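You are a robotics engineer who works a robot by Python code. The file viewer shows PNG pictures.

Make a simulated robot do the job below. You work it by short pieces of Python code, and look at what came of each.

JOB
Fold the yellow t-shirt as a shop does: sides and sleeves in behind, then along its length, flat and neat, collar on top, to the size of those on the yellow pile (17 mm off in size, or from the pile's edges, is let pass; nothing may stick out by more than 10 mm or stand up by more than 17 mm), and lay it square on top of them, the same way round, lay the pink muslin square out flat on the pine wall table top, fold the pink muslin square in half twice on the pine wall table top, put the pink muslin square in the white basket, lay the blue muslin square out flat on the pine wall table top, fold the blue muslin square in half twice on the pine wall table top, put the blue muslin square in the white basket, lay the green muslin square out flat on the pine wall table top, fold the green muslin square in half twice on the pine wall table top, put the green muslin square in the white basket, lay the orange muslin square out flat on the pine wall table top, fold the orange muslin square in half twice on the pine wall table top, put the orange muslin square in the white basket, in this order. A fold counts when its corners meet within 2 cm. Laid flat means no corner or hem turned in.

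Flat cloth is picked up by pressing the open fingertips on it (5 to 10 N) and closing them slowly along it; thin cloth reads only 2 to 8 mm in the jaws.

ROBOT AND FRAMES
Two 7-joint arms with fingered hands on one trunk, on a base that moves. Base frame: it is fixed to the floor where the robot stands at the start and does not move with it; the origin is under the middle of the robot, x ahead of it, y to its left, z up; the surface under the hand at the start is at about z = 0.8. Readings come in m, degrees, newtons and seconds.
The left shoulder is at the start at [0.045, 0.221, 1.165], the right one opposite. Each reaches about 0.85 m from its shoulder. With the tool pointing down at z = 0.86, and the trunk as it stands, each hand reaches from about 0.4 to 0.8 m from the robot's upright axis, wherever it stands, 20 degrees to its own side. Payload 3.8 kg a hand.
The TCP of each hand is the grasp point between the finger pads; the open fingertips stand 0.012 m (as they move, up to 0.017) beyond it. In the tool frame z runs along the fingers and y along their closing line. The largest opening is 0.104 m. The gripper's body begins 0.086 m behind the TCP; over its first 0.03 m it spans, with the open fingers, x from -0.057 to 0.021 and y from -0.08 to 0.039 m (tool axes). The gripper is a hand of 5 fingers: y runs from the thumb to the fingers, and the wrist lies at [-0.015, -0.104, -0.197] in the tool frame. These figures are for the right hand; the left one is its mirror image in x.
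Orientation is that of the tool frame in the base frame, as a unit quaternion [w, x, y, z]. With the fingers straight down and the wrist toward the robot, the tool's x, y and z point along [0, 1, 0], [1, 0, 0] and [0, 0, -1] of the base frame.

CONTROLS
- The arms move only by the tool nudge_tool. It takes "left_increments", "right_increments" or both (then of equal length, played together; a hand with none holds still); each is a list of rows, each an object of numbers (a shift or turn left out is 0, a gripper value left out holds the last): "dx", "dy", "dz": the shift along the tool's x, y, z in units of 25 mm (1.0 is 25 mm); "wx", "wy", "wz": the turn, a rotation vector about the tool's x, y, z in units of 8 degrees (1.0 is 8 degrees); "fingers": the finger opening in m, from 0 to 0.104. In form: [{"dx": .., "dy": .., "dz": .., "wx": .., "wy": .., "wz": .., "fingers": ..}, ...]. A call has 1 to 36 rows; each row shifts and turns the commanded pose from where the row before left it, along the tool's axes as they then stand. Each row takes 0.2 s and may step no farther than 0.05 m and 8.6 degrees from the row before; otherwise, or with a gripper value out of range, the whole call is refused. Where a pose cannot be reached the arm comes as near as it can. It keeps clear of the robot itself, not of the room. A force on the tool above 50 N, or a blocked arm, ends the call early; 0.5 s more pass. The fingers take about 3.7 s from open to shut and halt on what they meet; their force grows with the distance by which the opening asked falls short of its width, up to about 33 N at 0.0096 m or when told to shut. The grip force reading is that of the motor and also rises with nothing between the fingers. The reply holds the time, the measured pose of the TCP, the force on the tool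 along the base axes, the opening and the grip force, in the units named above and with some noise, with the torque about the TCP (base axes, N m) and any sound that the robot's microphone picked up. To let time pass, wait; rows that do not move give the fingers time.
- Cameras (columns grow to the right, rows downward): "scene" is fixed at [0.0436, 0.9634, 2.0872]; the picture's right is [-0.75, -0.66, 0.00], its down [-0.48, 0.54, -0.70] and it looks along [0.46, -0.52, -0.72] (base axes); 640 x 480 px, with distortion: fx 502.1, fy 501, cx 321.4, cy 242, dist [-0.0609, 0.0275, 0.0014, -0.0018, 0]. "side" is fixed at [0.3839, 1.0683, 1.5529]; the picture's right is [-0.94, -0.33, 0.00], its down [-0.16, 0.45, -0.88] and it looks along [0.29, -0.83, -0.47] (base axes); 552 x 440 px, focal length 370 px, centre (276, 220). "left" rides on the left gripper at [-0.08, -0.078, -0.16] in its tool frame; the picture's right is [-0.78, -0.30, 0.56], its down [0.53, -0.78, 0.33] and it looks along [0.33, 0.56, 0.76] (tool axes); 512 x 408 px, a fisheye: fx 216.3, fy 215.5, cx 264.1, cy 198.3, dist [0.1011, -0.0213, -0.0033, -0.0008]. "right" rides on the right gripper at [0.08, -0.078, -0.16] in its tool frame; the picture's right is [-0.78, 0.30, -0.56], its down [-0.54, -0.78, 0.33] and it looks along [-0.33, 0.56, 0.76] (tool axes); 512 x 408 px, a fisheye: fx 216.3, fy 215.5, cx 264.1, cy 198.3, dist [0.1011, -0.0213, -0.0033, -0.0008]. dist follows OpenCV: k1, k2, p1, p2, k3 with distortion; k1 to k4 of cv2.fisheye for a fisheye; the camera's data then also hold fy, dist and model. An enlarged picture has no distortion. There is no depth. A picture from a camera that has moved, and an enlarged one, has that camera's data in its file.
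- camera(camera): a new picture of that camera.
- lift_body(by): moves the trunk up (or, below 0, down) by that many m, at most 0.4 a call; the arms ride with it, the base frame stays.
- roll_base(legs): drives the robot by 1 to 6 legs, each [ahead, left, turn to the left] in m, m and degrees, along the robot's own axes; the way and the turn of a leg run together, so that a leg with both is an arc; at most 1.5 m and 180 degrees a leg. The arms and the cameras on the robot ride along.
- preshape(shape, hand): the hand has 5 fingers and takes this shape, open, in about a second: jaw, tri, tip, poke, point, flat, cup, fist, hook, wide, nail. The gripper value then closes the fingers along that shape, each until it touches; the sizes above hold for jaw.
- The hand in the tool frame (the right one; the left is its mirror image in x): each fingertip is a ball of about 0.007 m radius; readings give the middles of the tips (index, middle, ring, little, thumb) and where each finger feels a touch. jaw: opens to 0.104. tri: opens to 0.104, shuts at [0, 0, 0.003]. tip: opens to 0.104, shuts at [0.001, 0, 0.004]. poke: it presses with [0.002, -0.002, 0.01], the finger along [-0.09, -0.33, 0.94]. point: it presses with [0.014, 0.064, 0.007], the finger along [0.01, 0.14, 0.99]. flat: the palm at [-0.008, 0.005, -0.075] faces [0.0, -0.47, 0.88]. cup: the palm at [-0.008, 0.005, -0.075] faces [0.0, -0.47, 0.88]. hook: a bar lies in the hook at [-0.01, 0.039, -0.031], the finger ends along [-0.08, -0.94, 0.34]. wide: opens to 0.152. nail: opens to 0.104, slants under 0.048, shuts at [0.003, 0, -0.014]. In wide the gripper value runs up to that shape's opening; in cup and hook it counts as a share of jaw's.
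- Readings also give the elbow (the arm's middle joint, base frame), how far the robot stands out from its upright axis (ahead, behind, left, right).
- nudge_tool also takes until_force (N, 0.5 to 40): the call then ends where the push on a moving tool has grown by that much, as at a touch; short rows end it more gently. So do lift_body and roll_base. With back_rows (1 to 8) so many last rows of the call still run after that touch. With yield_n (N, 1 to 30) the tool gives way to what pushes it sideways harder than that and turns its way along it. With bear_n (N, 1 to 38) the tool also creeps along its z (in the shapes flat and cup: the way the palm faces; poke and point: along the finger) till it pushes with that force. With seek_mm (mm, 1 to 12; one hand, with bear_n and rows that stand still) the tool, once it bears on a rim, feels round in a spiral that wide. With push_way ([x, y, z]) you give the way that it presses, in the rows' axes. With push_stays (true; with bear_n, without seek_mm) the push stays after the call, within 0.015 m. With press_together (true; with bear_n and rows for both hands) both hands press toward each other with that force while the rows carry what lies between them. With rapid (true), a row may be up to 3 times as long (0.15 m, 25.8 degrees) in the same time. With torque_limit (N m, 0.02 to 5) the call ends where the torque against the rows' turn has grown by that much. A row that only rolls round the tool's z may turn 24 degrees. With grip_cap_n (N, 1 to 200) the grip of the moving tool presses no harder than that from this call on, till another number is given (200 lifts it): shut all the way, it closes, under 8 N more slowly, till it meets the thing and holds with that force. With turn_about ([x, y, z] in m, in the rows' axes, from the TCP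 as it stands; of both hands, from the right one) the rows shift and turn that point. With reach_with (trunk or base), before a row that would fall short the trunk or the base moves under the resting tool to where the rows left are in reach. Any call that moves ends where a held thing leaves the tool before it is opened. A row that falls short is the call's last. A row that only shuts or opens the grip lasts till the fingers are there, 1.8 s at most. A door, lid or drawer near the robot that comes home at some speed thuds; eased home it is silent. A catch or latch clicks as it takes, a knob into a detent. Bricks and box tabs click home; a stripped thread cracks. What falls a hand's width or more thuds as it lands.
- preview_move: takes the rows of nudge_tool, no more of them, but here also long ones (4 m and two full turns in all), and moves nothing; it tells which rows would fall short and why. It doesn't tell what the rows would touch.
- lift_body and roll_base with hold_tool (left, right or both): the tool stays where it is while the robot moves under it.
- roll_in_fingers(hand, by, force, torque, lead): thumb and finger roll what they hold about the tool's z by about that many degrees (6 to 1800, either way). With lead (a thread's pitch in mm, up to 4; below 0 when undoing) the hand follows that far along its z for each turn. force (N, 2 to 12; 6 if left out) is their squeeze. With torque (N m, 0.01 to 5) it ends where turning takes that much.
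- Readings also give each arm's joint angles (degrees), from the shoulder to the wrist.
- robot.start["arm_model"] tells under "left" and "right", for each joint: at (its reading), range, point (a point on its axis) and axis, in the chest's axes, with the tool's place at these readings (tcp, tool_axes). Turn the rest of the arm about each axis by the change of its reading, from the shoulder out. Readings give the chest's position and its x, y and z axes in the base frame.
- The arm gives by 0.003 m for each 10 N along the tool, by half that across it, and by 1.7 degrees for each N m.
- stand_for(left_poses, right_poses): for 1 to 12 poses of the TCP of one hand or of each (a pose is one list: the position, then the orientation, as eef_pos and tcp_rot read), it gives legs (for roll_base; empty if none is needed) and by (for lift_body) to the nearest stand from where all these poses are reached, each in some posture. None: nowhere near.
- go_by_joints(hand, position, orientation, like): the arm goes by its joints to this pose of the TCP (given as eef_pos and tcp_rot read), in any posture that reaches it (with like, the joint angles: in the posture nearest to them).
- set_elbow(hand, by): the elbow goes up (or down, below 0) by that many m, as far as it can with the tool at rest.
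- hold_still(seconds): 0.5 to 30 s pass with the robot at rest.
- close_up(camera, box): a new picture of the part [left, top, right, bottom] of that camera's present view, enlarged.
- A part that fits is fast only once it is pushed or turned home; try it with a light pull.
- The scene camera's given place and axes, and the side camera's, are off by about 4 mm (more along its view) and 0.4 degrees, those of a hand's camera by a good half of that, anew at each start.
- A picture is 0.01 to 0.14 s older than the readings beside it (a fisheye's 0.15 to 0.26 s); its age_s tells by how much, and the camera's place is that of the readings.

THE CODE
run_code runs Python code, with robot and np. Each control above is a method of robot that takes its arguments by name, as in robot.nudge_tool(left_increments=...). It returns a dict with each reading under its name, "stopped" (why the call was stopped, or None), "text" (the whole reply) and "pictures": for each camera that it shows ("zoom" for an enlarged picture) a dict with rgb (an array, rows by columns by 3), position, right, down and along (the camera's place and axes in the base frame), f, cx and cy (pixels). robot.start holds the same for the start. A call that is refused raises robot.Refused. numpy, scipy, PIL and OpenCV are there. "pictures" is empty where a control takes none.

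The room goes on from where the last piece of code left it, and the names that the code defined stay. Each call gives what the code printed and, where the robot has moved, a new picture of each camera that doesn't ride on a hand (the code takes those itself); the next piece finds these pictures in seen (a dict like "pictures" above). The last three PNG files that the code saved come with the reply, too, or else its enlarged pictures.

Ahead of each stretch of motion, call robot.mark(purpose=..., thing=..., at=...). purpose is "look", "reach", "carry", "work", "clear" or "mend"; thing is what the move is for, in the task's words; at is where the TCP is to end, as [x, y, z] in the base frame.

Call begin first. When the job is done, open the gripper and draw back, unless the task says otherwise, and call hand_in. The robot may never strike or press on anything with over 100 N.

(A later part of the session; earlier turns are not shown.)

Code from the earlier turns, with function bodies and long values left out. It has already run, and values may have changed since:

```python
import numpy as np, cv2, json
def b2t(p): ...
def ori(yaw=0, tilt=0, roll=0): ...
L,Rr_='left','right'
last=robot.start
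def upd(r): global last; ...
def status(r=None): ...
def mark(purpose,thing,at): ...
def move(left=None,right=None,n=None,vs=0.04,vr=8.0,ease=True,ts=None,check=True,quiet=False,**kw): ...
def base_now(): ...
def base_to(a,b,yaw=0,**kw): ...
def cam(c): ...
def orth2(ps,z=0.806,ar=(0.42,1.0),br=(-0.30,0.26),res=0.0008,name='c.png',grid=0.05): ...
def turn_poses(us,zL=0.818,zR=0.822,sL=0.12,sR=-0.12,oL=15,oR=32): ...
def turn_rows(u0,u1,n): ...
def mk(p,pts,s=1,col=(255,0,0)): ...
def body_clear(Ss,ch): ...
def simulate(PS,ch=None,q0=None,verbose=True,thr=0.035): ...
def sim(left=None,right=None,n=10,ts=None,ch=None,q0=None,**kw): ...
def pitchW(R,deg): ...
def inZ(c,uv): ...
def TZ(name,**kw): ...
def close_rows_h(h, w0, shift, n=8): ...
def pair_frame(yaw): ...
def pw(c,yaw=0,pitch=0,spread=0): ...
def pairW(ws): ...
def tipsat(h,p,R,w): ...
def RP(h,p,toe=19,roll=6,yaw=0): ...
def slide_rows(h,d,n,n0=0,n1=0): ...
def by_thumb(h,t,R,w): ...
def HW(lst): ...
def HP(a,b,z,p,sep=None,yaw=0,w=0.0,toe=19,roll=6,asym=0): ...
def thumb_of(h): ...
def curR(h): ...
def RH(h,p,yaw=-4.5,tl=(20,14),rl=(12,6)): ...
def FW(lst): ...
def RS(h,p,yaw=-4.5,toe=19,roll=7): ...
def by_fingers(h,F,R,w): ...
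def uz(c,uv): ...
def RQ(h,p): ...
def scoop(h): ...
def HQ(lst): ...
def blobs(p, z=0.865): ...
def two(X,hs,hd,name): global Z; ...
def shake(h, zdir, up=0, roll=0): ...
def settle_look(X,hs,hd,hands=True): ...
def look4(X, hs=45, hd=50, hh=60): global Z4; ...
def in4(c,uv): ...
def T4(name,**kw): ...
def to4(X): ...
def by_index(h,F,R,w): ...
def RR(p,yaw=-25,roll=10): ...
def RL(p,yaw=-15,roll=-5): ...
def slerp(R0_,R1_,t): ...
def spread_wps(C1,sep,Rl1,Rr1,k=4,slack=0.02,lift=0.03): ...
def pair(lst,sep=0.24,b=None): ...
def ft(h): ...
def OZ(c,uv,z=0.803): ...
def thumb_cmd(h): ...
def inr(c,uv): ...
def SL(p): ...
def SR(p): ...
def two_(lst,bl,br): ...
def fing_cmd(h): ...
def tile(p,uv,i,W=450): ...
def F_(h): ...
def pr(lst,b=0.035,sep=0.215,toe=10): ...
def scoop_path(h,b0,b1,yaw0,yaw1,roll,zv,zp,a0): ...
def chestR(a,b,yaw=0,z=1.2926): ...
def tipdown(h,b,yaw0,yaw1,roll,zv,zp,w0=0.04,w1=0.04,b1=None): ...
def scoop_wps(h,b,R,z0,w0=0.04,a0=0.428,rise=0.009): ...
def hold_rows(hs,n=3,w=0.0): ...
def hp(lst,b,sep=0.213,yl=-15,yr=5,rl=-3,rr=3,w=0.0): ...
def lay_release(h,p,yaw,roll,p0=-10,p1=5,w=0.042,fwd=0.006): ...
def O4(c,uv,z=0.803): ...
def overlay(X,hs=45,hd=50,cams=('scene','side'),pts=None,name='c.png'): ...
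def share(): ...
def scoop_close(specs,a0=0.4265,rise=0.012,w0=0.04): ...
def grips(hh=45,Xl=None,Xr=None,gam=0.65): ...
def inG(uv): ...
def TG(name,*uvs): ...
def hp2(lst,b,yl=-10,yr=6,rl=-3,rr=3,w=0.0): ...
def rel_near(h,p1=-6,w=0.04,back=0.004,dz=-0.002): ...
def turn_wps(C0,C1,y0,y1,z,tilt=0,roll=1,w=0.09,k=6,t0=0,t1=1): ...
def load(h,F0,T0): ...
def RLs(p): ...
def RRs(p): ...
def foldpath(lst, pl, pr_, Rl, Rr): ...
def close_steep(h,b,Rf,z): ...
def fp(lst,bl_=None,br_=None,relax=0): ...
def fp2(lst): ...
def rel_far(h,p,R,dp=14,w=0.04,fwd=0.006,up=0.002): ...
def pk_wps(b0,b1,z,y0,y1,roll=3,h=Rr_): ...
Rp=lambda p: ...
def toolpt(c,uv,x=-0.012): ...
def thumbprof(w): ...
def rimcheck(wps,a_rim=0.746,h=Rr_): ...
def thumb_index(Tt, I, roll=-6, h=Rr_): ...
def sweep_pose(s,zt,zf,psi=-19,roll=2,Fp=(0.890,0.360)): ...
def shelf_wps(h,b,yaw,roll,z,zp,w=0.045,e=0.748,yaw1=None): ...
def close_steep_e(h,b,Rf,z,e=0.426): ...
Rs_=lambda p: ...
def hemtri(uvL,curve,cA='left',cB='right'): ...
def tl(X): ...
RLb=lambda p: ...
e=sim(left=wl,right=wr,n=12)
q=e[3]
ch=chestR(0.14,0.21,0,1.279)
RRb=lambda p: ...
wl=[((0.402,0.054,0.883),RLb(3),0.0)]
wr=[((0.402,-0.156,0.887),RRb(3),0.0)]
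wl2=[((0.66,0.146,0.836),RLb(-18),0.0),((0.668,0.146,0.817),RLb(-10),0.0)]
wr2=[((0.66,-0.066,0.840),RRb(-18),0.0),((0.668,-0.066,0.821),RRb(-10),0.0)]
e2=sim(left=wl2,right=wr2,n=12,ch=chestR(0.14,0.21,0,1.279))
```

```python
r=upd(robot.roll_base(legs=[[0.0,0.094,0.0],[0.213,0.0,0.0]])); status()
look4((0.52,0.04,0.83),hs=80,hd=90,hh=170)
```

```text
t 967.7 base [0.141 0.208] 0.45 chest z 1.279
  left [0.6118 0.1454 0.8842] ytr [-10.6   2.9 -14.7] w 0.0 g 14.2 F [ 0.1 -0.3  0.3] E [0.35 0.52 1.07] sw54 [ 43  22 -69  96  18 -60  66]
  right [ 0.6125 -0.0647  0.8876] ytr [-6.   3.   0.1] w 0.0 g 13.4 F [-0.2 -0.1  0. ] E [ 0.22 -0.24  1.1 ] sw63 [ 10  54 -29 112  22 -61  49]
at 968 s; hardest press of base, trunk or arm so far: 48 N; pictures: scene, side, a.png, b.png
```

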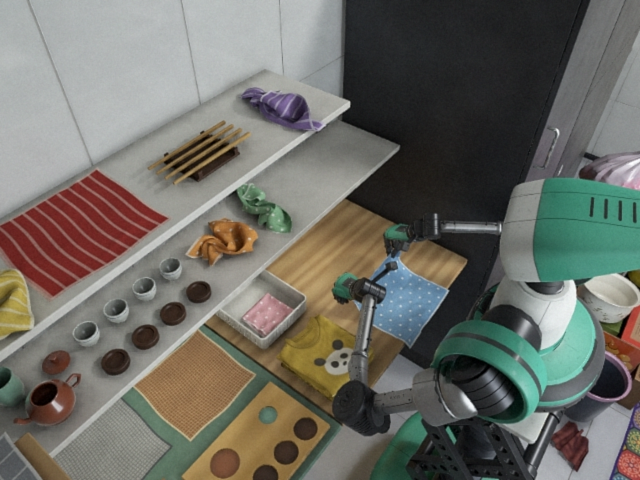

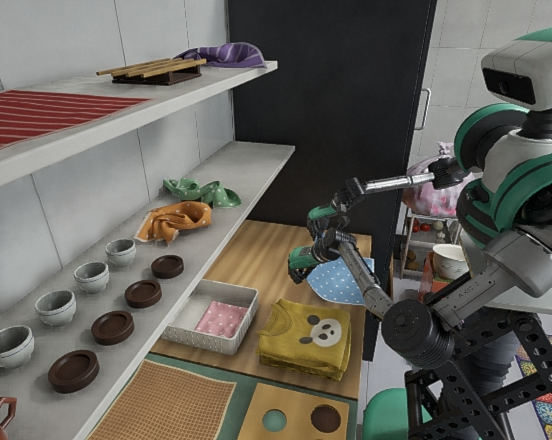

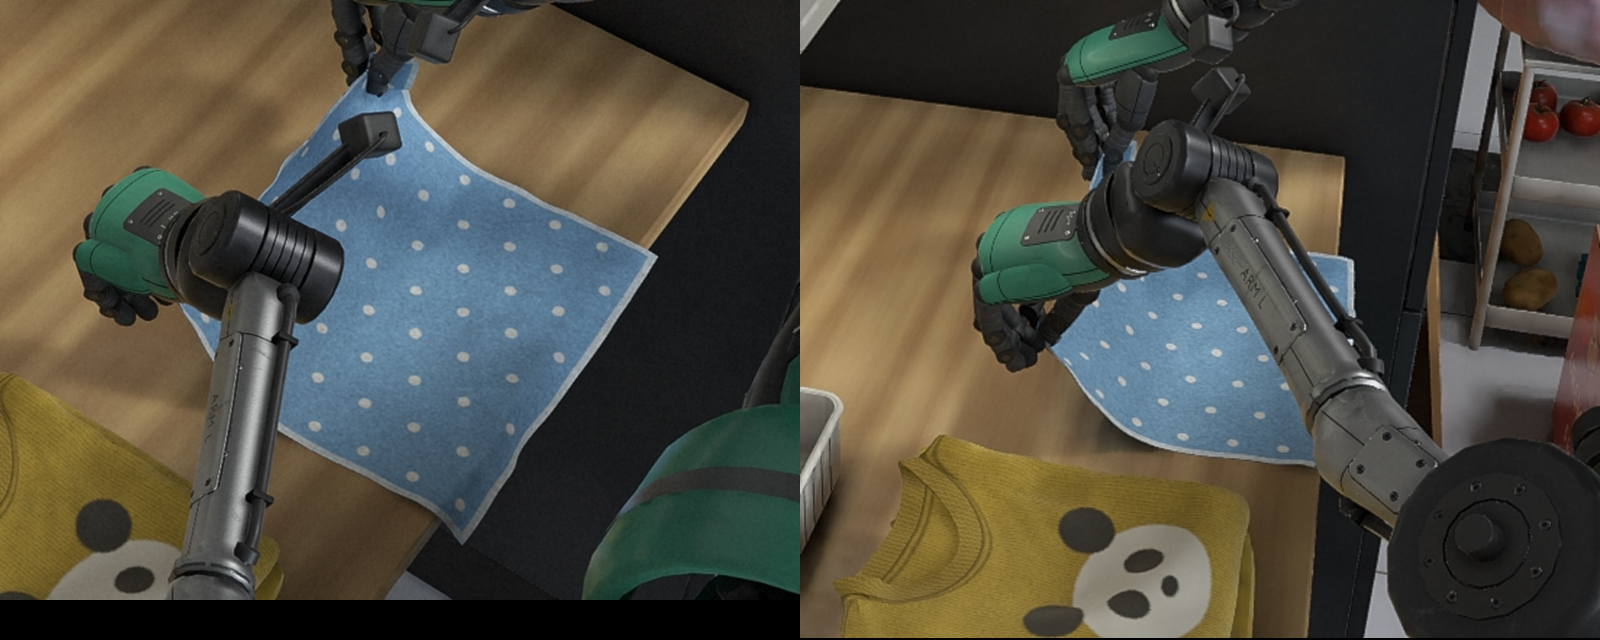

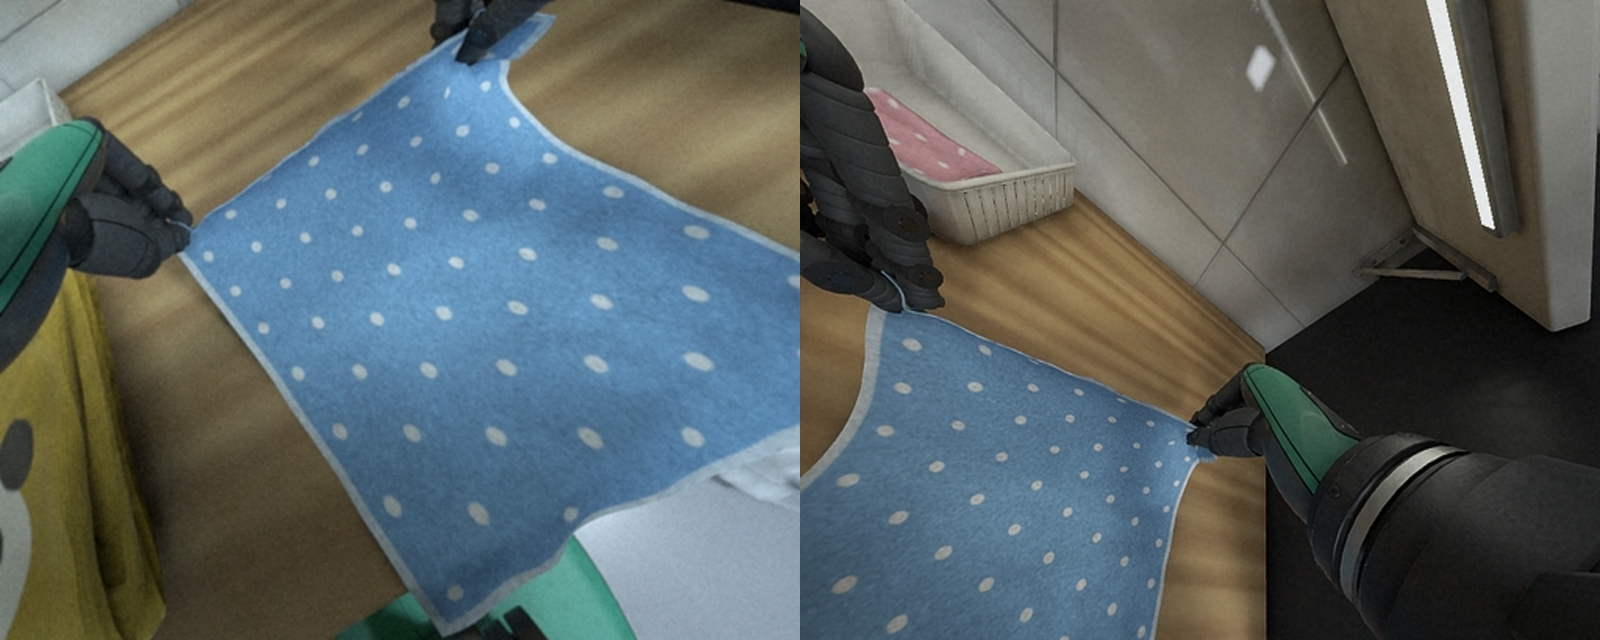

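```python
O4('scene',(657,256),0.802); O4('scene',(461,545),0.795); O4('scene',(400,487),0.803);O4('scene',(560,205),0.803)
wl2=[((0.642,0.147,0.858),RLb(-9),0.0),((0.660,0.148,0.836),RLb(-18),0.0)]; wr2=[((0.642,-0.065,0.862),RRb(-9),0.0),((0.660,-0.066,0.840),RRb(-18),0.0)]
r=move(left=wl2,right=wr2,n=9)
look4((0.58,0.04,0.82),hs=80,hd=90,hh=150)
```

```text
scene (657, 256) [ 0.4126 -0.1156  0.802 ]
scene (461, 545) [0.4043 0.1508 0.795 ]
scene (400, 487) [0.4529 0.1429 0.803 ]
scene (560, 205) [ 0.4846 -0.1144  0.803 ]
t 971.0 base [0.141 0.208] 0.45 chest z 1.279
  left [0.662  0.148  0.8352] ytr [ -4.8 -18.5 -17.4] w 0.0 g 14.4 F [-1.4 -2.1  0.4] E [0.39 0.44 1.1 ] sw53 [ 51   8 -65  60  48 -58  43]
  right [ 0.6618 -0.0663  0.8388] ytr [ -5.8 -17.8  -1.6] w 0.0 g 13.8 F [ 0.1  1.4 -0.1] E [ 0.31 -0.17  1.08] sw53 [ 33  37 -37  80  36 -73  29]
at 973 s; hardest press of base, trunk or arm so far: 48 N; pictures: scene, side, a.png, b.png
```

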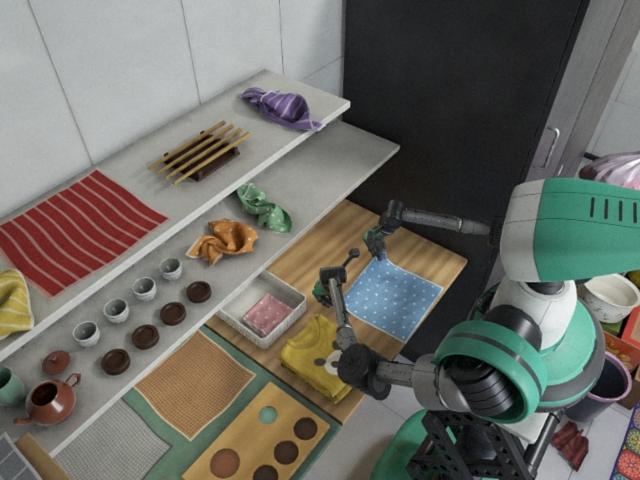

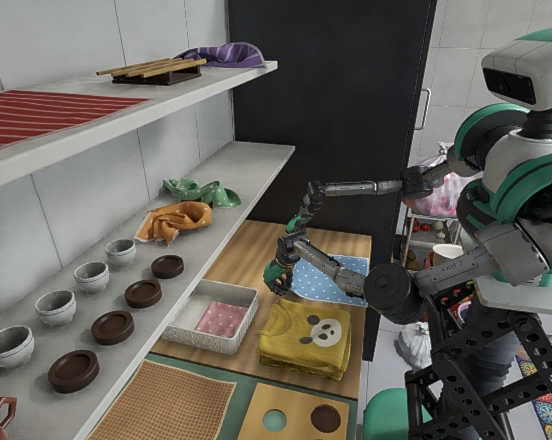

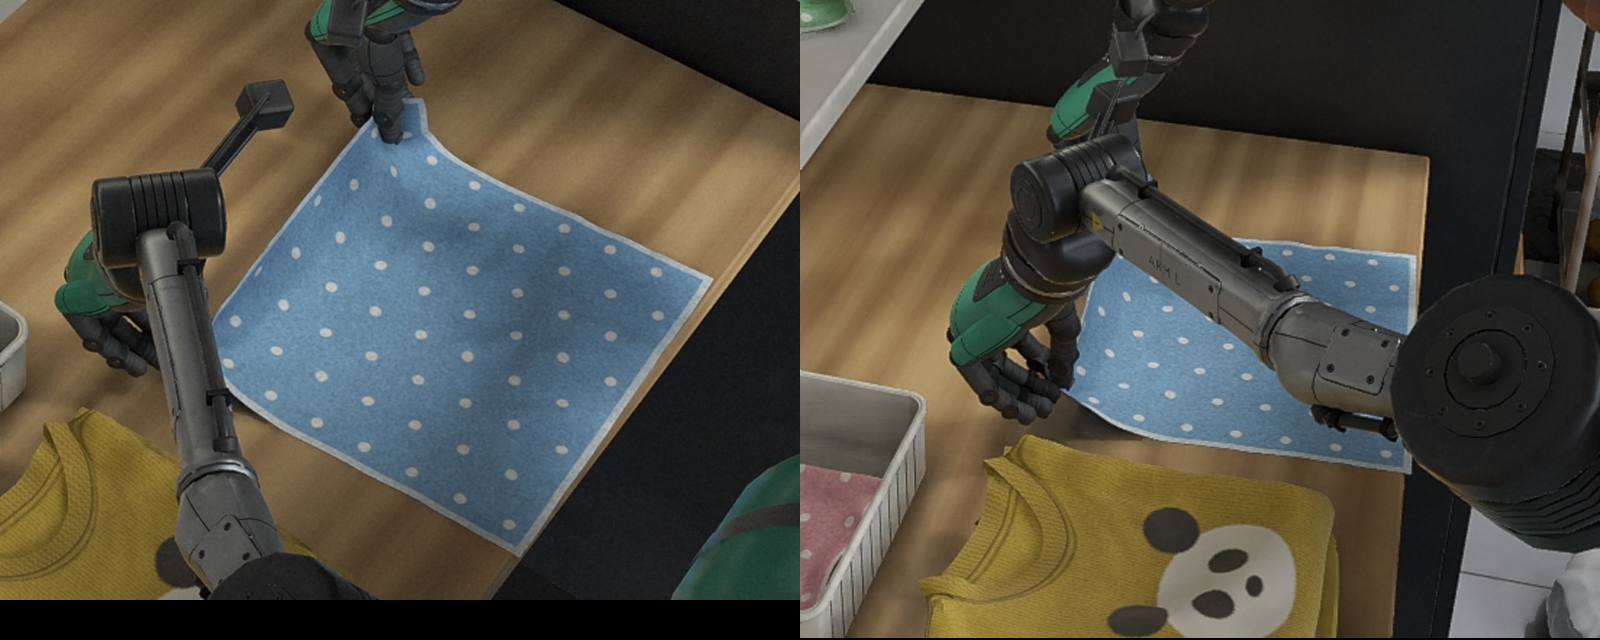

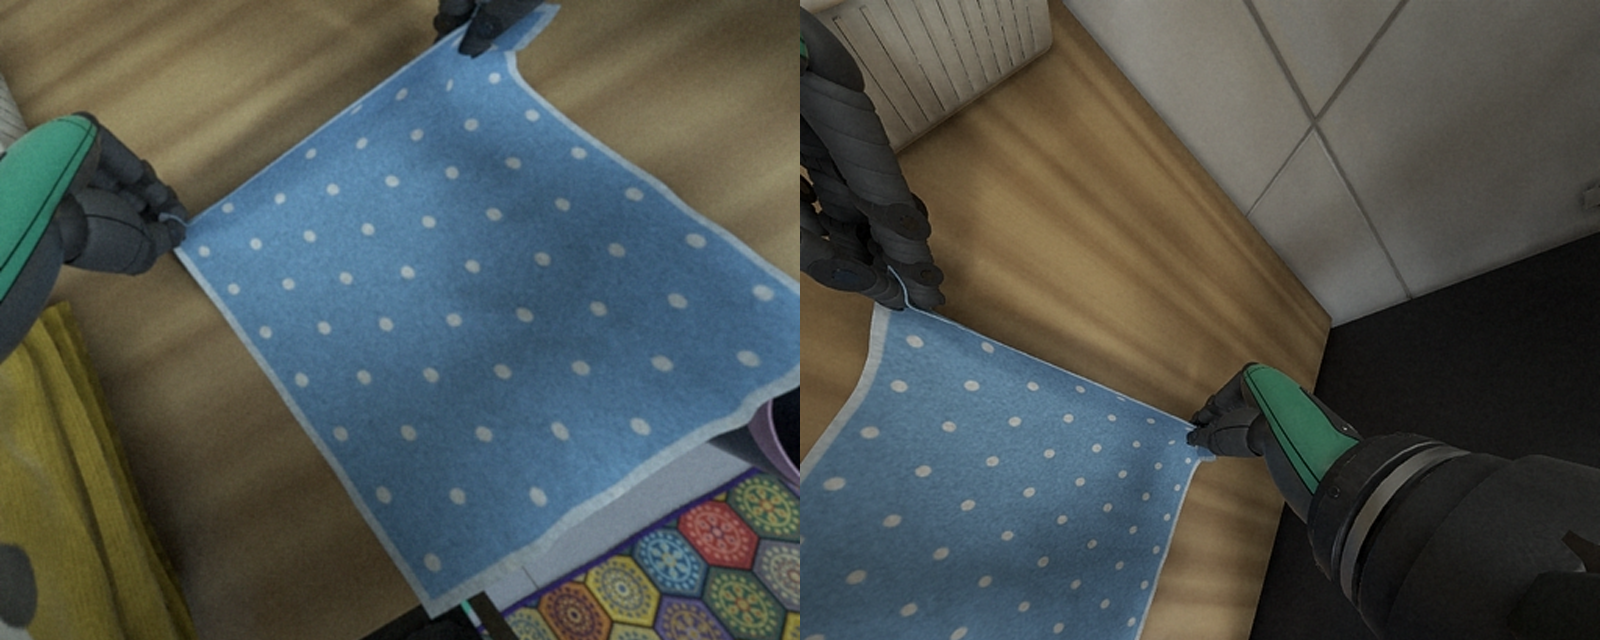

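```python
O4('scene',(712,281)); O4('scene',(522,557)); O4('scene',(565,213)); O4('scene',(310,438))
def lay_release2(h,p,Rf,p0=-10,p1=5,w=0.042,fwd=0.006,Rf1=None):
    Rf1=Rf1 or Rf
    t=np.array(p)+Rf(p0)@np.array([0,-0.008,0.002]); d=np.array([1,0,0.])
    Ra=lambda s: slerp(Rf(p0),Rf1(p1),s)
    return [by_thumb(h,t,Ra(0.35),0.014),by_thumb(h,t+d*fwd*0.5,Ra(0.8),0.03),by_thumb(h,t+d*fwd+np.array([0,0,0.002]),Ra(1),w)]
pL=(0.680,0.141,0.819); pR=(0.668,-0.0725,0.821)
RLb1=lambda p: RL(p,-10,-4)
wl=[(pL,RLb(-10),0.0)]+lay_release2(L,pL,RLb,Rf1=RLb1); wr=[(pR,RRb(-10),0.0)]+lay_release2(Rr_,pR,RRb)
e2=sim(left=wl,right=wr,n=16); print({k:v for k,v in e2[2].items() if v[0]<0.06})
for w in wl: print(tipsat(L,*w).tolist())
print(tipsat(Rr_,*wr[-1]).tolist())
```

```text
scene (712, 281) [ 0.43   -0.1121  0.803 ]
scene (522, 557) [0.4203 0.1485 0.803 ]
scene (565, 213) [ 0.5369 -0.1044  0.803 ]
scene (310, 438) [0.5702 0.1543 0.803 ]
err {'left': 0.0002, 'right': 0.0002} arm-arm (0.02, 'cam', 'cam', 15) {('left', 'basket'): (0.013, 'knuck', 0)}
   left [ 51.   4. -74.  60.  15. -50.  60.] sw57 E [0.38 0.43 1.09]
   right [ 22.  40. -34.  87.  19. -49.  40.] sw55 E [ 0.27 -0.19  1.07]
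{('left', 'table'): (0.027, 'knuck', 3), ('left', 'basket'): (0.013, 'knuck', 0), ('left', 'pile'): (0.037, 'palm', 0), ('right', 'fridge'): (0.048, 'elbow', 0), ('right', 'table'): (0.041, 'knuck', 4)}
[[0.685, 0.133, 0.816], [0.687, 0.149, 0.811], [0.691, 0.166, 0.81], [0.695, 0.185, 0.82], [0.672, 0.142, 0.818]]
[[0.699, 0.131, 0.815], [0.702, 0.147, 0.812], [0.706, 0.164, 0.812], [0.709, 0.182, 0.824], [0.672, 0.142, 0.818]]
[[0.718, 0.128, 0.819], [0.721, 0.145, 0.817], [0.725, 0.162, 0.819], [0.726, 0.178, 0.833], [0.675, 0.142, 0.818]]
[[0.733, 0.126, 0.824], [0.736, 0.143, 0.823], [0.74, 0.159, 0.826], [0.74, 0.175, 0.84], [0.678, 0.142, 0.82]]
[[0.723, -0.072, 0.825], [0.721, -0.089, 0.825], [0.72, -0.106, 0.829], [0.716, -0.12, 0.844], [0.666, -0.072, 0.822]]
at 973 s; hardest press of base, trunk or arm so far: 48 N; pictures: none, as the robot has not moved
```

```python
r=move(left=wl,right=wr,n=15,ease=False,ts=[6/15,9/15,12/15,1])
look4((0.60,0.03,0.81),hs=80,hd=90,hh=150)
```

```text
t 976.1 base [0.141 0.208] 0.45 chest z 1.279
  left [0.7059 0.1367 0.8243] ytr [-10.3   4.9  -3. ] w 0.0409 g 0.1 F [0.3 0.2 0.1] E [0.38 0.43 1.09] sw57 [ 51   4 -74  60  15 -50  60]
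  right [ 0.695  -0.0743  0.827 ] ytr [-5.7  4.8  0.3] w 0.0416 g 0.1 F [ 0.   0.2 -0.2] E [ 0.27 -0.19  1.07] sw55 [ 22  40 -34  86  19 -49  39]
at 976 s; hardest press of base, trunk or arm so far: 48 N; pictures: scene, side, a.png, b.png
```

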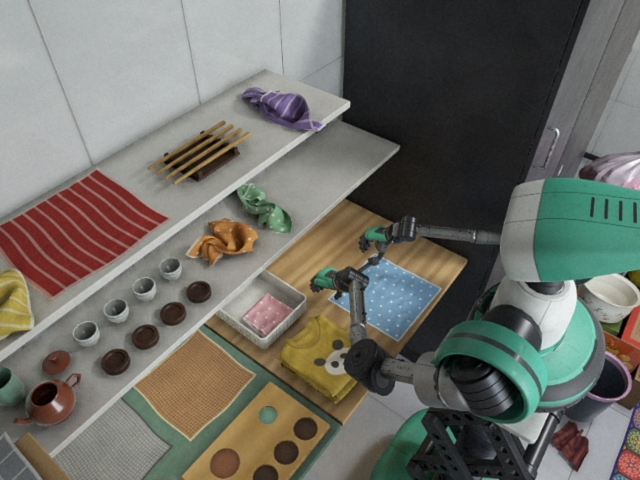

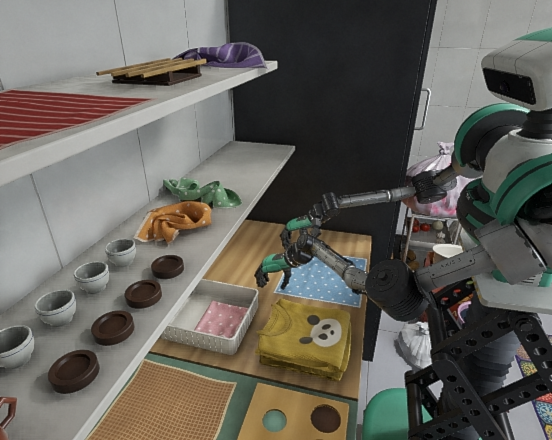

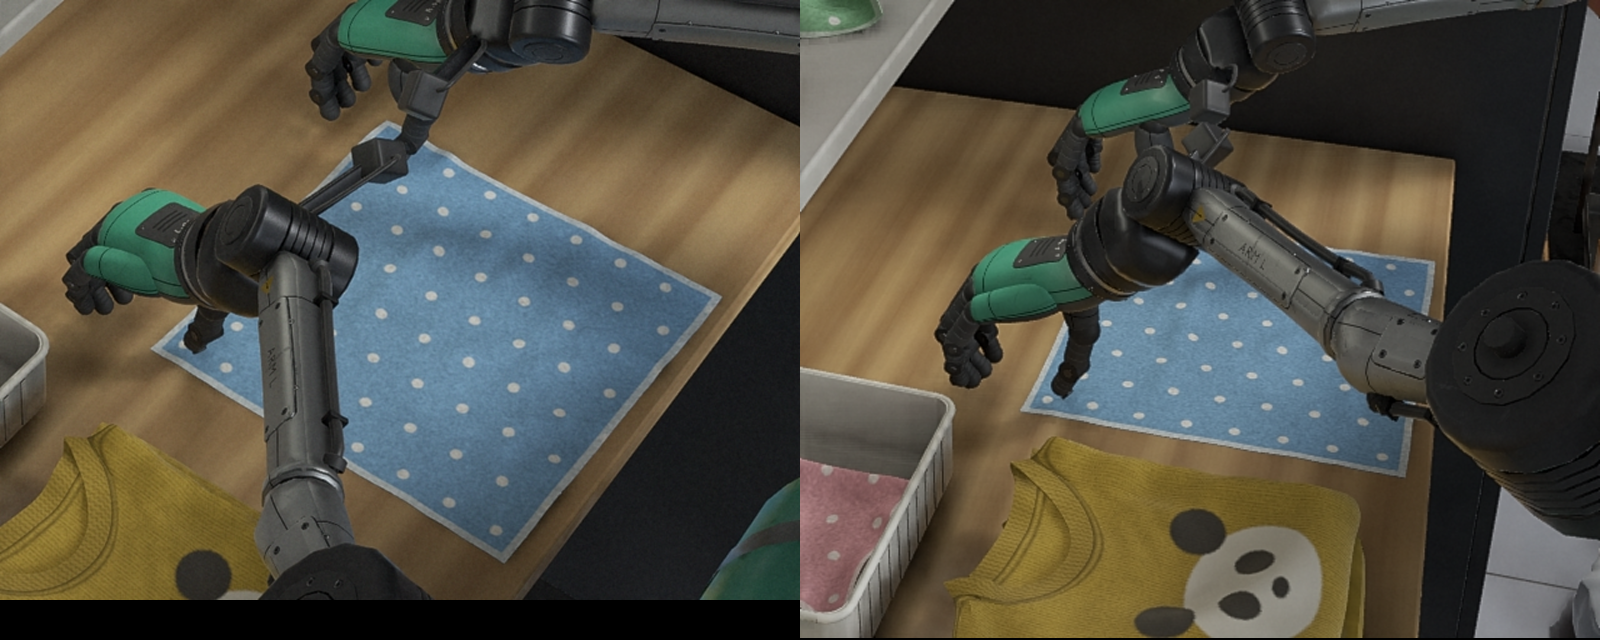

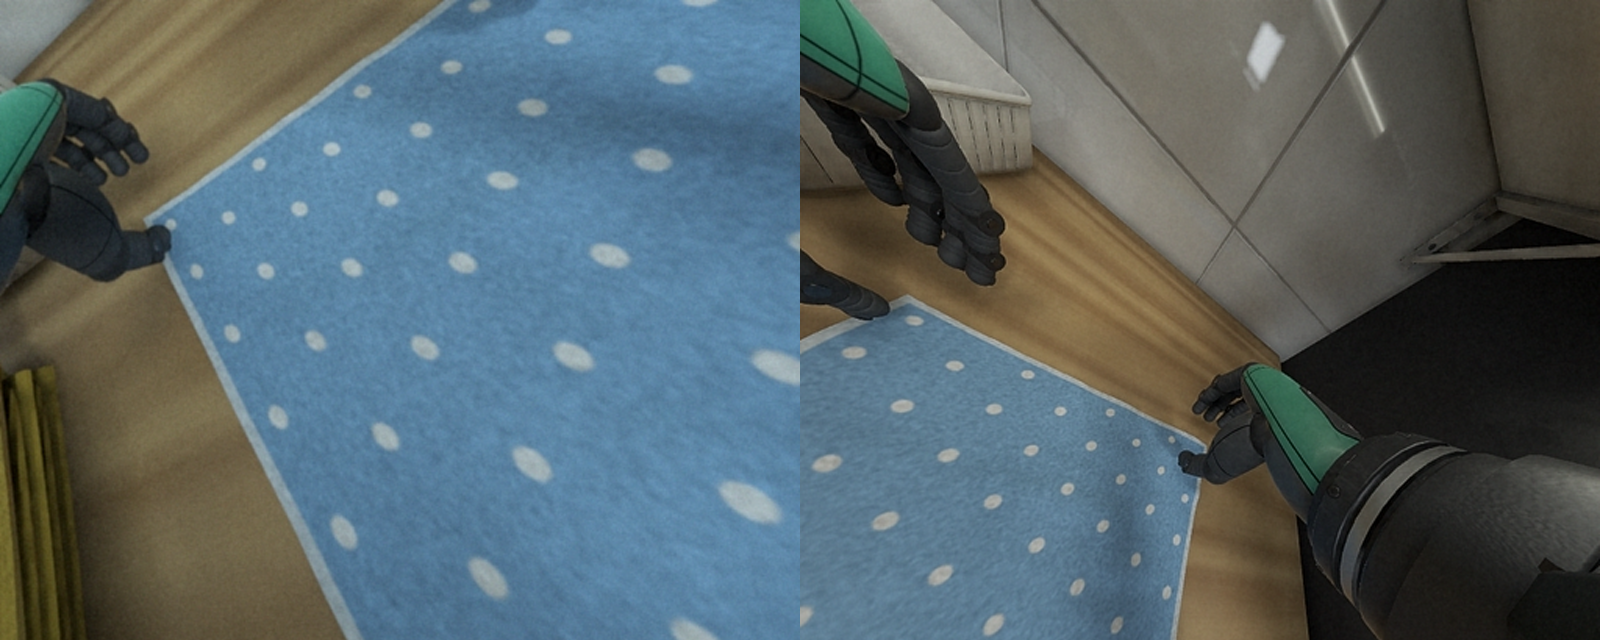

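```python
NR=O4('scene',(722,297)); NL=O4('scene',(503,563)); FL=O4('scene',(150,349)); FR=O4('scene',(388,120))
O4('side',(1435,261)); O4('side',(1406,477)); O4('side',(1020,409)); O4('left',(143,218)); O4('right',(908,295))
```

```text
scene (722, 297) [ 0.4349 -0.1073  0.803 ]
scene (503, 563) [0.4423 0.1574 0.803 ]
scene (150, 349) [0.7088 0.1577 0.803 ]
scene (388, 120) [ 0.6978 -0.1068  0.803 ]
side (1435, 261) [ 0.4356 -0.1082  0.803 ]
side (1406, 477) [0.4416 0.1573 0.803 ]
side (1020, 409) [0.7094 0.1566 0.803 ]
left (143, 218) [0.7051 0.1521 0.803 ]
right (908, 295) [0.7059 0.1565 0.803 ]
at 976 s; hardest press of base, trunk or arm so far: 48 N; pictures: none, as the robot has not moved
```

```python
YL,YR=-10,6
RLs=lambda p: ori(YL,p,-2); RRs=lambda p: ori(YR,p,3)
bL,bR=0.1295,-0.0815
B1=np.array([-0.05,0.125]); B0=base_now()[:2]; dB=np.array([*(B0-B1),0])
preL=by_fingers(L,(0.469,bL,0.8035+0.115),RLs(44),0.068); preR=by_fingers(Rr_,(0.463,bR,0.8075+0.115),RRs(44),0.064)
wl=[((0.70,0.14,0.862),ori(-10,12,-3),0.046),(preL[0]+dB,preL[1],preL[2])]; wr=[((0.69,-0.068,0.864),ori(-4,12,1),0.046),(preR[0]+dB,preR[1],preR[2])]
e=sim(left=wl,right=wr,n=10,ts=[0.35,1]); print({k:v for k,v in e[2].items() if v[0]<0.06}); print(tipsat(L,*wl[-1]))
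ch=chestR(*B1,0,1.279)
dl=[by_fingers(L,(0.469,bL,0.8035),RLs(44),0.068),by_fingers(L,(0.447,bL,0.8035),RLs(52),0.047),by_fingers(L,(0.433,bL,0.8035),RLs(58),0.03)]
dr=[by_fingers(Rr_,(0.463,bR,0.8075),RRs(44),0.064),by_fingers(Rr_,(0.447,bR,0.8075),RRs(52),0.047),by_fingers(Rr_,(0.433,bR,0.8075),RRs(58),0.03)]
e2=sim(left=dl,right=dr,n=15,ch=ch,q0=e[3]); print({k:v for k,v in e2[2].items() if v[0]<0.06})
for w in dl: print(tipsat(L,*w).tolist())
for w in dr: print(tipsat(Rr_,*w).tolist())
```

```text
err {'left': 0, 'right': 0.0001} arm-arm (0.02, 'cam', 'cam', 0) {('left', 'basket'): (0.029, 'knuck', 0), ('left', 'pile'): (0.03, 'flange', 9)}
   left [ 32.  32. -78. 101. -51. -58. 100.] sw56 E [0.29 0.56 1.05]
   right [-18.  23.  -8. 111. -40. -11.  62.] sw29 E [ 0.1  -0.12  1.01]
{('left', 'basket'): (0.029, 'knuck', 0), ('left', 'pile'): (0.03, 'flange', 9), ('right', 'fridge'): (0.053, 'elbow', 0)}
[[0.659 0.207 0.919]
 [0.662 0.224 0.918]
 [0.663 0.241 0.921]
 [0.654 0.258 0.931]
 [0.599 0.222 0.862]]
err {'left': 0.0002, 'right': 0.0001} arm-arm (0.057, 'cam', 'cam', 14) {('left', 'table'): (0.005, 'knuck', 9), ('right', 'body'): (-0.033, 'elbow', 14)}
   left [ 26.  18. -87.  66. -83. -67. 135.] sw56 E [0.09 0.41 1.02]
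   right [-10. -11.  18.  76. -43.  40.  34.] sw-15 E [-0.06 -0.05  0.99]
{('left', 'table'): (0.005, 'knuck', 9), ('left', 'body'): (0.04, 'fore', 14), ('right', 'table'): (0.01, 'knuck', 9), ('right', 'body'): (-0.033, 'elbow', 14)}
[[0.468, 0.124, 0.804], [0.471, 0.14, 0.803], [0.472, 0.158, 0.806], [0.464, 0.175, 0.816], [0.408, 0.138, 0.747]]
[[0.446, 0.124, 0.804], [0.449, 0.14, 0.803], [0.449, 0.158, 0.806], [0.44, 0.175, 0.814], [0.408, 0.135, 0.756]]
[[0.432, 0.124, 0.804], [0.435, 0.14, 0.803], [0.435, 0.158, 0.805], [0.425, 0.175, 0.812], [0.408, 0.133, 0.766]]
[[0.462, -0.076, 0.808], [0.464, -0.092, 0.807], [0.464, -0.11, 0.81], [0.454, -0.126, 0.819], [0.405, -0.085, 0.754]]
[[0.446, -0.076, 0.808], [0.448, -0.092, 0.807], [0.447, -0.11, 0.809], [0.437, -0.126, 0.817], [0.407, -0.083, 0.76]]
[[0.432, -0.076, 0.808], [0.434, -0.092, 0.807], [0.433, -0.11, 0.809], [0.422, -0.126, 0.815], [0.407, -0.082, 0.77]]
at 976 s; hardest press of base, trunk or arm so far: 48 N; pictures: none, as the robot has not moved
```

```python
for YR,Bb in [(6,0.09),(12,0.125),(15,0.125),(12,0.10),(15,0.145)]:
    B1=np.array([-0.055,Bb]); dB=np.array([*(B0-B1),0]); print(YR,Bb)
    preL=by_fingers(L,(0.469,bL,0.8035+0.115),RLs(44),0.068); preR=by_fingers(Rr_,(0.463,bR,0.8075+0.115),RRs(44),0.064)
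    wl=[((0.70,0.14,0.862),ori(-10,12,-3),0.046),(preL[0]+dB,preL[1],preL[2])]; wr=[((0.69,-0.068,0.864),ori(-2,12,1),0.046),(preR[0]+dB,preR[1],preR[2])]
    e=sim(left=wl,right=wr,n=10,ts=[0.35,1])
    dr=[by_fingers(Rr_,(0.463,bR,0.8075),RRs(44),0.064),by_fingers(Rr_,(0.447,bR,0.8075),RRs(52),0.047),by_fingers(Rr_,(0.433,bR,0.8075),RRs(58),0.03)]
    e2=sim(left=dl,right=dr,n=15,ch=chestR(*B1,0,1.279),q0=e[3]); print({k:v for k,v in e2[2].items() if v[0]<0.06})
```

```text
6 0.09
err {'left': 0, 'right': 0.0001} arm-arm (0.021, 'cam', 'cam', 0) {('left', 'basket'): (0.029, 'knuck', 0), ('left', 'pile'): (0.03, 'flange', 9)}
   left [ 30.  37. -76. 103. -51. -54. 102.] sw60 E [0.28 0.58 1.06]
   right [-16.  19. -12. 110. -42. -14.  60.] sw21 E [ 0.11 -0.1   1.  ]
err {'left': 0.0002, 'right': 0.0001} arm-arm (0.057, 'cam', 'cam', 14) {('left', 'table'): (0.005, 'knuck', 9), ('right', 'body'): (-0.058, 'elbow', 14)}
   left [ 25.  23. -85.  68. -86. -65. 137.] sw60 E [0.08 0.4  1.02]
   right [ -9. -16.  19.  76. -47.  40.  32.] sw-27 E [-0.06 -0.06  1.  ]
{('left', 'table'): (0.005, 'knuck', 9), ('left', 'body'): (0.055, 'fore', 14), ('right', 'table'): (0.01, 'knuck', 9), ('right', 'body'): (-0.058, 'elbow', 14)}
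12 0.125
err {'left': 0, 'right': 0} arm-arm (0.021, 'cam', 'cam', 0) {('left', 'basket'): (0.029, 'knuck', 0), ('left', 'pile'): (0.03, 'flange', 9)}
   left [ 32.  31. -78. 100. -50. -57. 100.] sw56 E [0.29 0.56 1.05]
   right [-16.  29.  -9. 109. -24.  -6.  52.] sw38 E [ 0.11 -0.15  1.02]
err {'left': 0.0002, 'right': 0.0002} arm-arm (0.078, 'cam', 'cam', 14) {('left', 'table'): (0.005, 'knuck', 9), ('right', 'body'): (0.028, 'elbow', 14)}
   left [ 27.  17. -87.  65. -83. -67. 136.] sw57 E [0.09 0.41 1.02]
   right [-10.   2.   6.  74. -28.  38.  31.] sw7 E [-0.07 -0.11  0.99]
{('left', 'table'): (0.005, 'knuck', 9), ('left', 'body'): (0.043, 'fore', 14), ('right', 'table'): (0.01, 'knuck', 9), ('right', 'body'): (0.028, 'elbow', 14)}
15 0.125
err {'left': 0, 'right': 0} arm-arm (0.021, 'cam', 'cam', 0) {('left', 'basket'): (0.029, 'knuck', 0), ('left', 'pile'): (0.03, 'flange', 9)}
   left [ 32.  31. -78. 100. -50. -57. 100.] sw56 E [0.29 0.56 1.05]
   right [-15.  32. -10. 108. -19.  -3.  49.] sw43 E [ 0.12 -0.16  1.03]
err {'left': 0.0002, 'right': 0.0002} arm-arm (0.088, 'cam', 'cam', 14) {('left', 'table'): (0.005, 'knuck', 9)}
   left [ 27.  17. -87.  65. -83. -67. 136.] sw57 E [0.09 0.41 1.02]
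   right [-10.   8.   1.  73. -22.  38.  30.] sw16 E [-0.07 -0.13  0.99]
{('left', 'table'): (0.005, 'knuck', 9), ('left', 'body'): (0.043, 'fore', 14), ('right', 'table'): (0.01, 'knuck', 9), ('right', 'body'): (0.054, 'elbow', 14)}
12 0.1
err {'left': 0, 'right': 0} arm-arm (0.021, 'cam', 'cam', 0) {('left', 'basket'): (0.029, 'knuck', 0), ('left', 'pile'): (0.03, 'flange', 9)}
   left [ 31.  36. -77. 102. -51. -55. 102.] sw59 E [0.29 0.58 1.06]
   right [-15.  26. -11. 109. -28.  -8.  52.] sw33 E [ 0.11 -0.13  1.02]
err {'left': 0.0002, 'right': 0.0001} arm-arm (0.078, 'cam', 'cam', 14) {('left', 'table'): (0.005, 'knuck', 9), ('right', 'body'): (0.007, 'elbow', 14)}
   left [ 26.  21. -85.  67. -85. -66. 137.] sw59 E [0.08 0.4  1.02]
   right [-11.  -2.   7.  75. -32.  38.  31.] sw-2 E [-0.07 -0.11  0.99]
{('left', 'table'): (0.005, 'knuck', 9), ('left', 'body'): (0.052, 'fore', 14), ('right', 'table'): (0.01, 'knuck', 9), ('right', 'body'): (0.007, 'elbow', 14)}
15 0.145
err {'left': 0, 'right': 0} arm-arm (0.021, 'cam', 'cam', 0) {('left', 'basket'): (0.029, 'knuck', 0), ('left', 'pile'): (0.031, 'flange', 9)}
   left [ 33.  28. -79.  98. -50. -58. 100.] sw54 E [0.3  0.54 1.05]
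   right [-16.  35.  -8. 107. -16.  -1.  49.] sw47 E [ 0.12 -0.17  1.04]
err {'left': 0.0002, 'right': 0.0002} arm-arm (0.088, 'cam', 'cam', 14) {('left', 'table'): (0.005, 'knuck', 9)}
   left [ 27.  14. -88.  62. -82. -68. 135.] sw55 E [0.09 0.41 1.02]
   right [-10.  11.   1.  72. -19.  39.  30.] sw23 E [-0.06 -0.13  0.99]
{('left', 'table'): (0.005, 'knuck', 9), ('left', 'body'): (0.035, 'fore', 14), ('right', 'table'): (0.01, 'knuck', 9)}
at 976 s; hardest press of base, trunk or arm so far: 48 N; pictures: none, as the robot has not moved
```

```python
YL,YR=-10,14
B1=np.array([-0.05,0.135]); dB=np.array([*(B0-B1),0])
preL=by_fingers(L,(0.469,bL,0.8035+0.115),RLs(44),0.068); preR=by_fingers(Rr_,(0.463,bR,0.8075+0.115),RRs(44),0.064)
wl=[((0.70,0.14,0.862),ori(-10,12,-3),0.046),(preL[0]+dB,preL[1],preL[2])]; wr=[((0.69,-0.068,0.864),ori(-2,12,1),0.046),(preR[0]+dB,preR[1],preR[2])]
mark('clear','blue muslin square',wl[-1][0])
r=move(left=wl,right=wr,n=10,ts=[0.35,1],quiet=True)
mark('reach','blue muslin square',by_fingers(L,(0.469,bL,0.8035),RLs(44),0.068)[0])
r=base_to(*B1,0)
orth2([cam('scene')],0.803,(0.40,0.74),(-0.15,0.20),0.0005,grid=0.02)
```

```text
t 980.9 base [-0.05   0.135] 0.15 chest z 1.279
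  left [0.4387 0.1305 0.8929] ytr [-10.8  43.9  -2. ] w 0.0675 g 0.1 F [-0.5  0.   0.4] E [0.11 0.48 1.05] sw56 [ 32  30 -80 100 -50 -58 100]
  right [ 0.4323 -0.0927  0.8984] ytr [13.6 44.   3. ] w 0.0619 g 0.1 F [ 0.4 -0.3 -0.2] E [-0.08 -0.24  1.03] sw44 [-17  32  -8 108 -20  -3  50]
at 981 s; hardest press of base, trunk or arm so far: 48 N; pictures: scene, side, c.png
```

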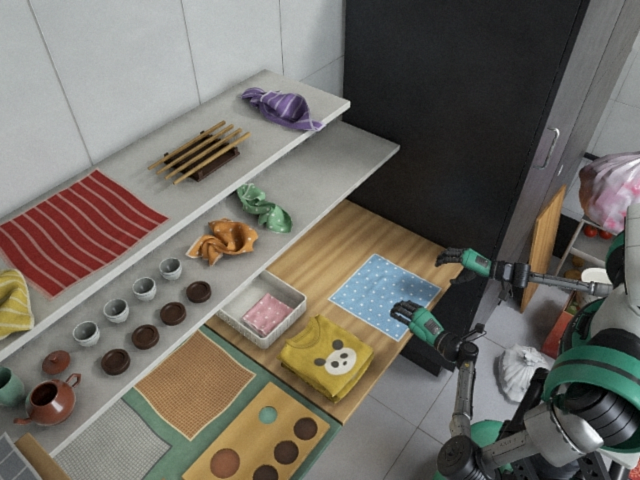

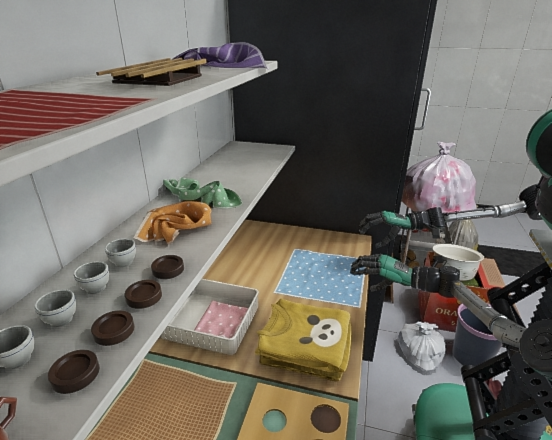

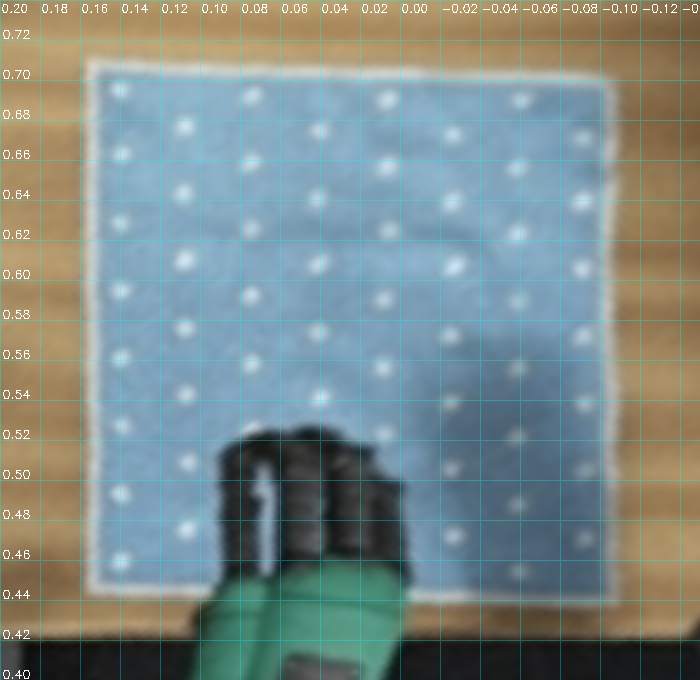

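```python
F0={h:b2t(last[h+'_force']) for h in(L,Rr_)}; T0={h:b2t(last[h+'_ft_torque']) for h in(L,Rr_)}
aL,aR=0.470,0.464; zL,zR=0.8035,0.8075
wl=[by_fingers(L,(aL,bL,zL+0.012),RLs(44),0.068),by_fingers(L,(aL,bL,zL),RLs(44),0.068)]
wr=[by_fingers(Rr_,(aR,bR,zR+0.012),RRs(44),0.064),by_fingers(Rr_,(aR,bR,zR),RRs(44),0.064)]
r=move(left=wl,right=wr,n=9,ts=[0.72,1])
for h in(L,Rr_): load(h,F0[h],T0[h])
grips(45,np.array((aL-0.01,bL,0.803)),np.array((aR-0.01,bR,0.803)))
```

```text
t 983.0 base [-0.05   0.135] 0.15 chest z 1.28
  left [0.4372 0.1338 0.7787] ytr [-10.1  44.1  -1.9] w 0.0679 g 0.2 F [-1.1  0.4  2. ] E [0.1  0.43 1.03] sw56 [ 29  21 -84  74 -66 -55 121]
  right [ 0.4335 -0.0878  0.7849] ytr [14.2 44.3  2.9] w 0.063 g 0.0 F [-0.1  0.   1.9] E [-0.06 -0.17  1.  ] sw29 [-11  17  -6  83 -24  16  41]
left Fz 1.6 load at tool x,y [-0.002  0.032]
right Fz 2.1 load at tool x,y [-0.018  0.029]
at 983 s; hardest press of base, trunk or arm so far: 48 N; pictures: scene, side, c.png
```

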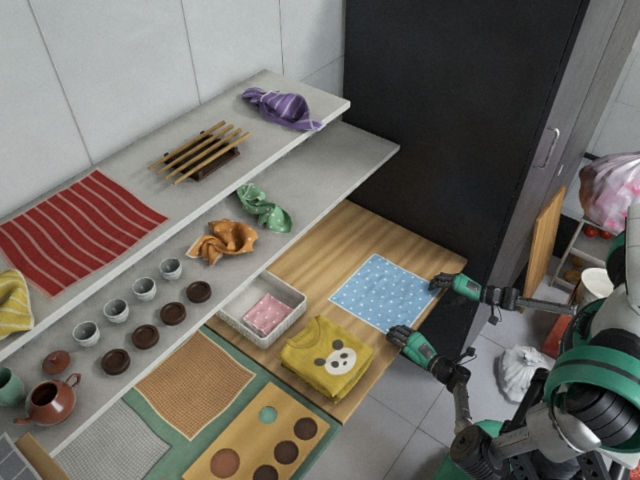

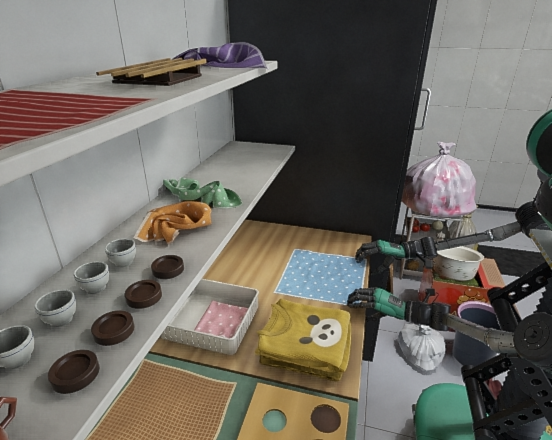

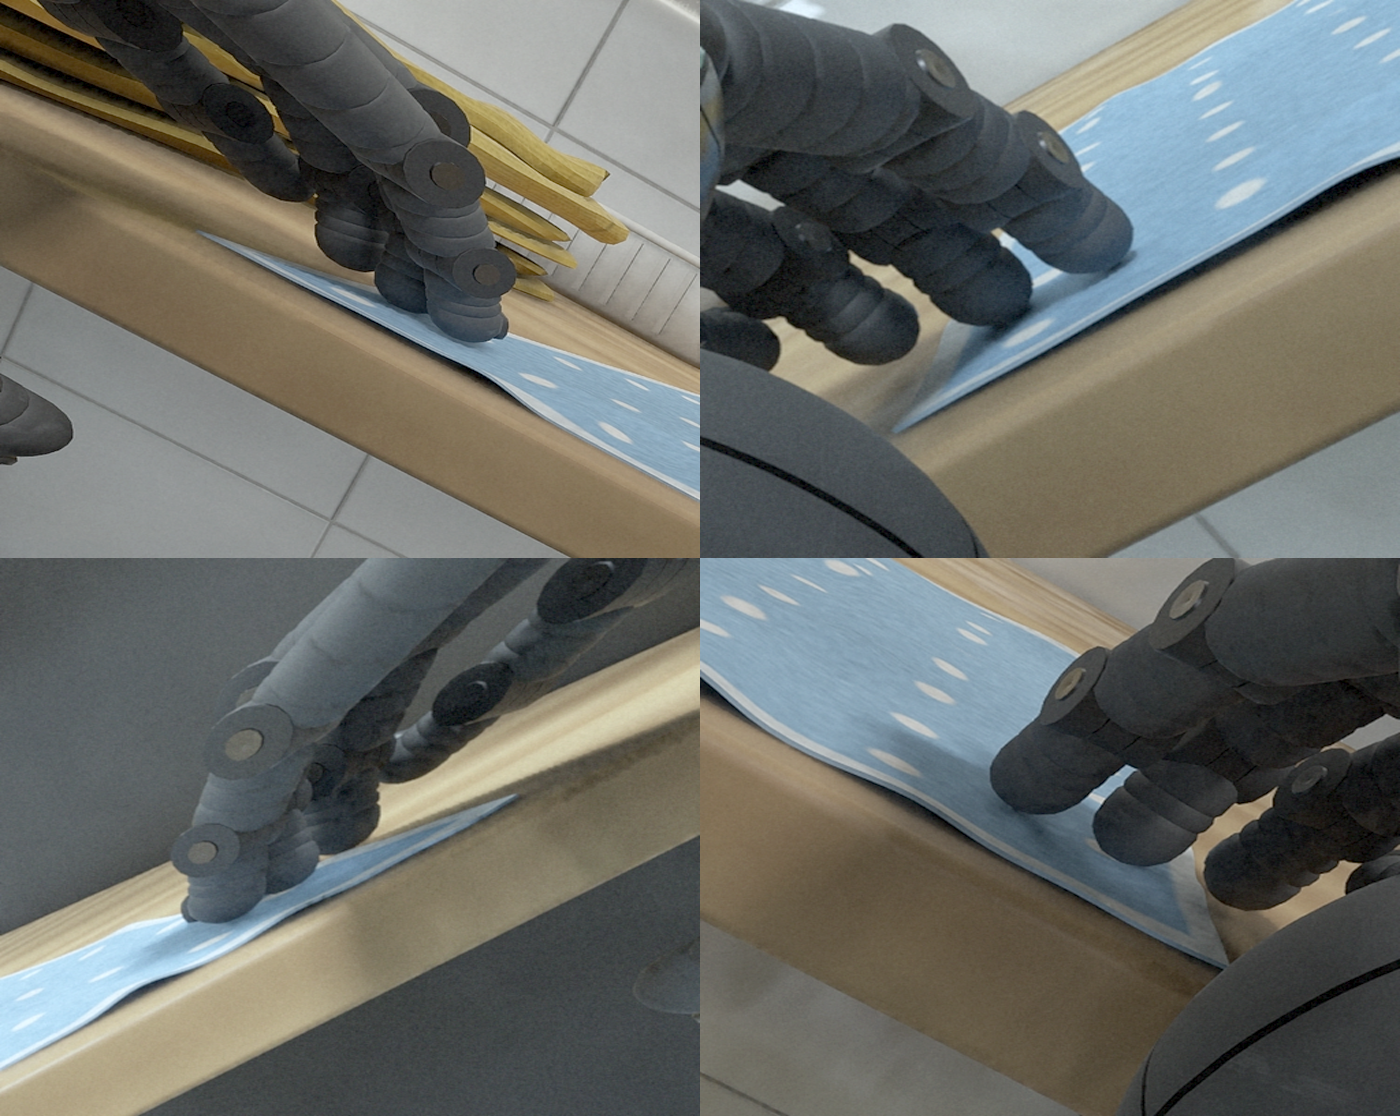

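```python
zL,zR=0.8028,0.8072
wl=[by_fingers(L,(0.450,bL,zL),RLs(51),0.049),by_fingers(L,(0.433,bL,zL),RLs(58),0.03)]
wr=[by_fingers(Rr_,(0.447,bR,zR),RRs(52),0.047),by_fingers(Rr_,(0.433,bR,zR),RRs(58),0.03)]
r=move(left=wl,right=wr,n=10)
for h in(L,Rr_): load(h,F0[h],T0[h])
look4((0.43,0.025,0.803),hs=65,hd=65,hh=150)
```

```text
t 985.4 base [-0.05   0.135] 0.15 chest z 1.28
  left [0.4183 0.1318 0.7868] ytr [-10.1  58.   -2. ] w 0.0301 g 0.2 F [-0.2  0.3  4.9] E [0.09 0.41 1.02] sw56 [ 26  16 -88  64 -83 -68 135]
  right [ 0.4187 -0.0836  0.7916] ytr [14.  57.8  3.2] w 0.0301 g 0.1 F [1.6 0.2 6.1] E [-0.07 -0.13  0.99] sw17 [-11   8   2  74 -22  38  30]
left Fz 4.5 load at tool x,y [0.005 0.002]
right Fz 6.3 load at tool x,y [-0.     0.009]
at 985 s; hardest press of base, trunk or arm so far: 48 N; pictures: scene, side, a.png, b.png
```

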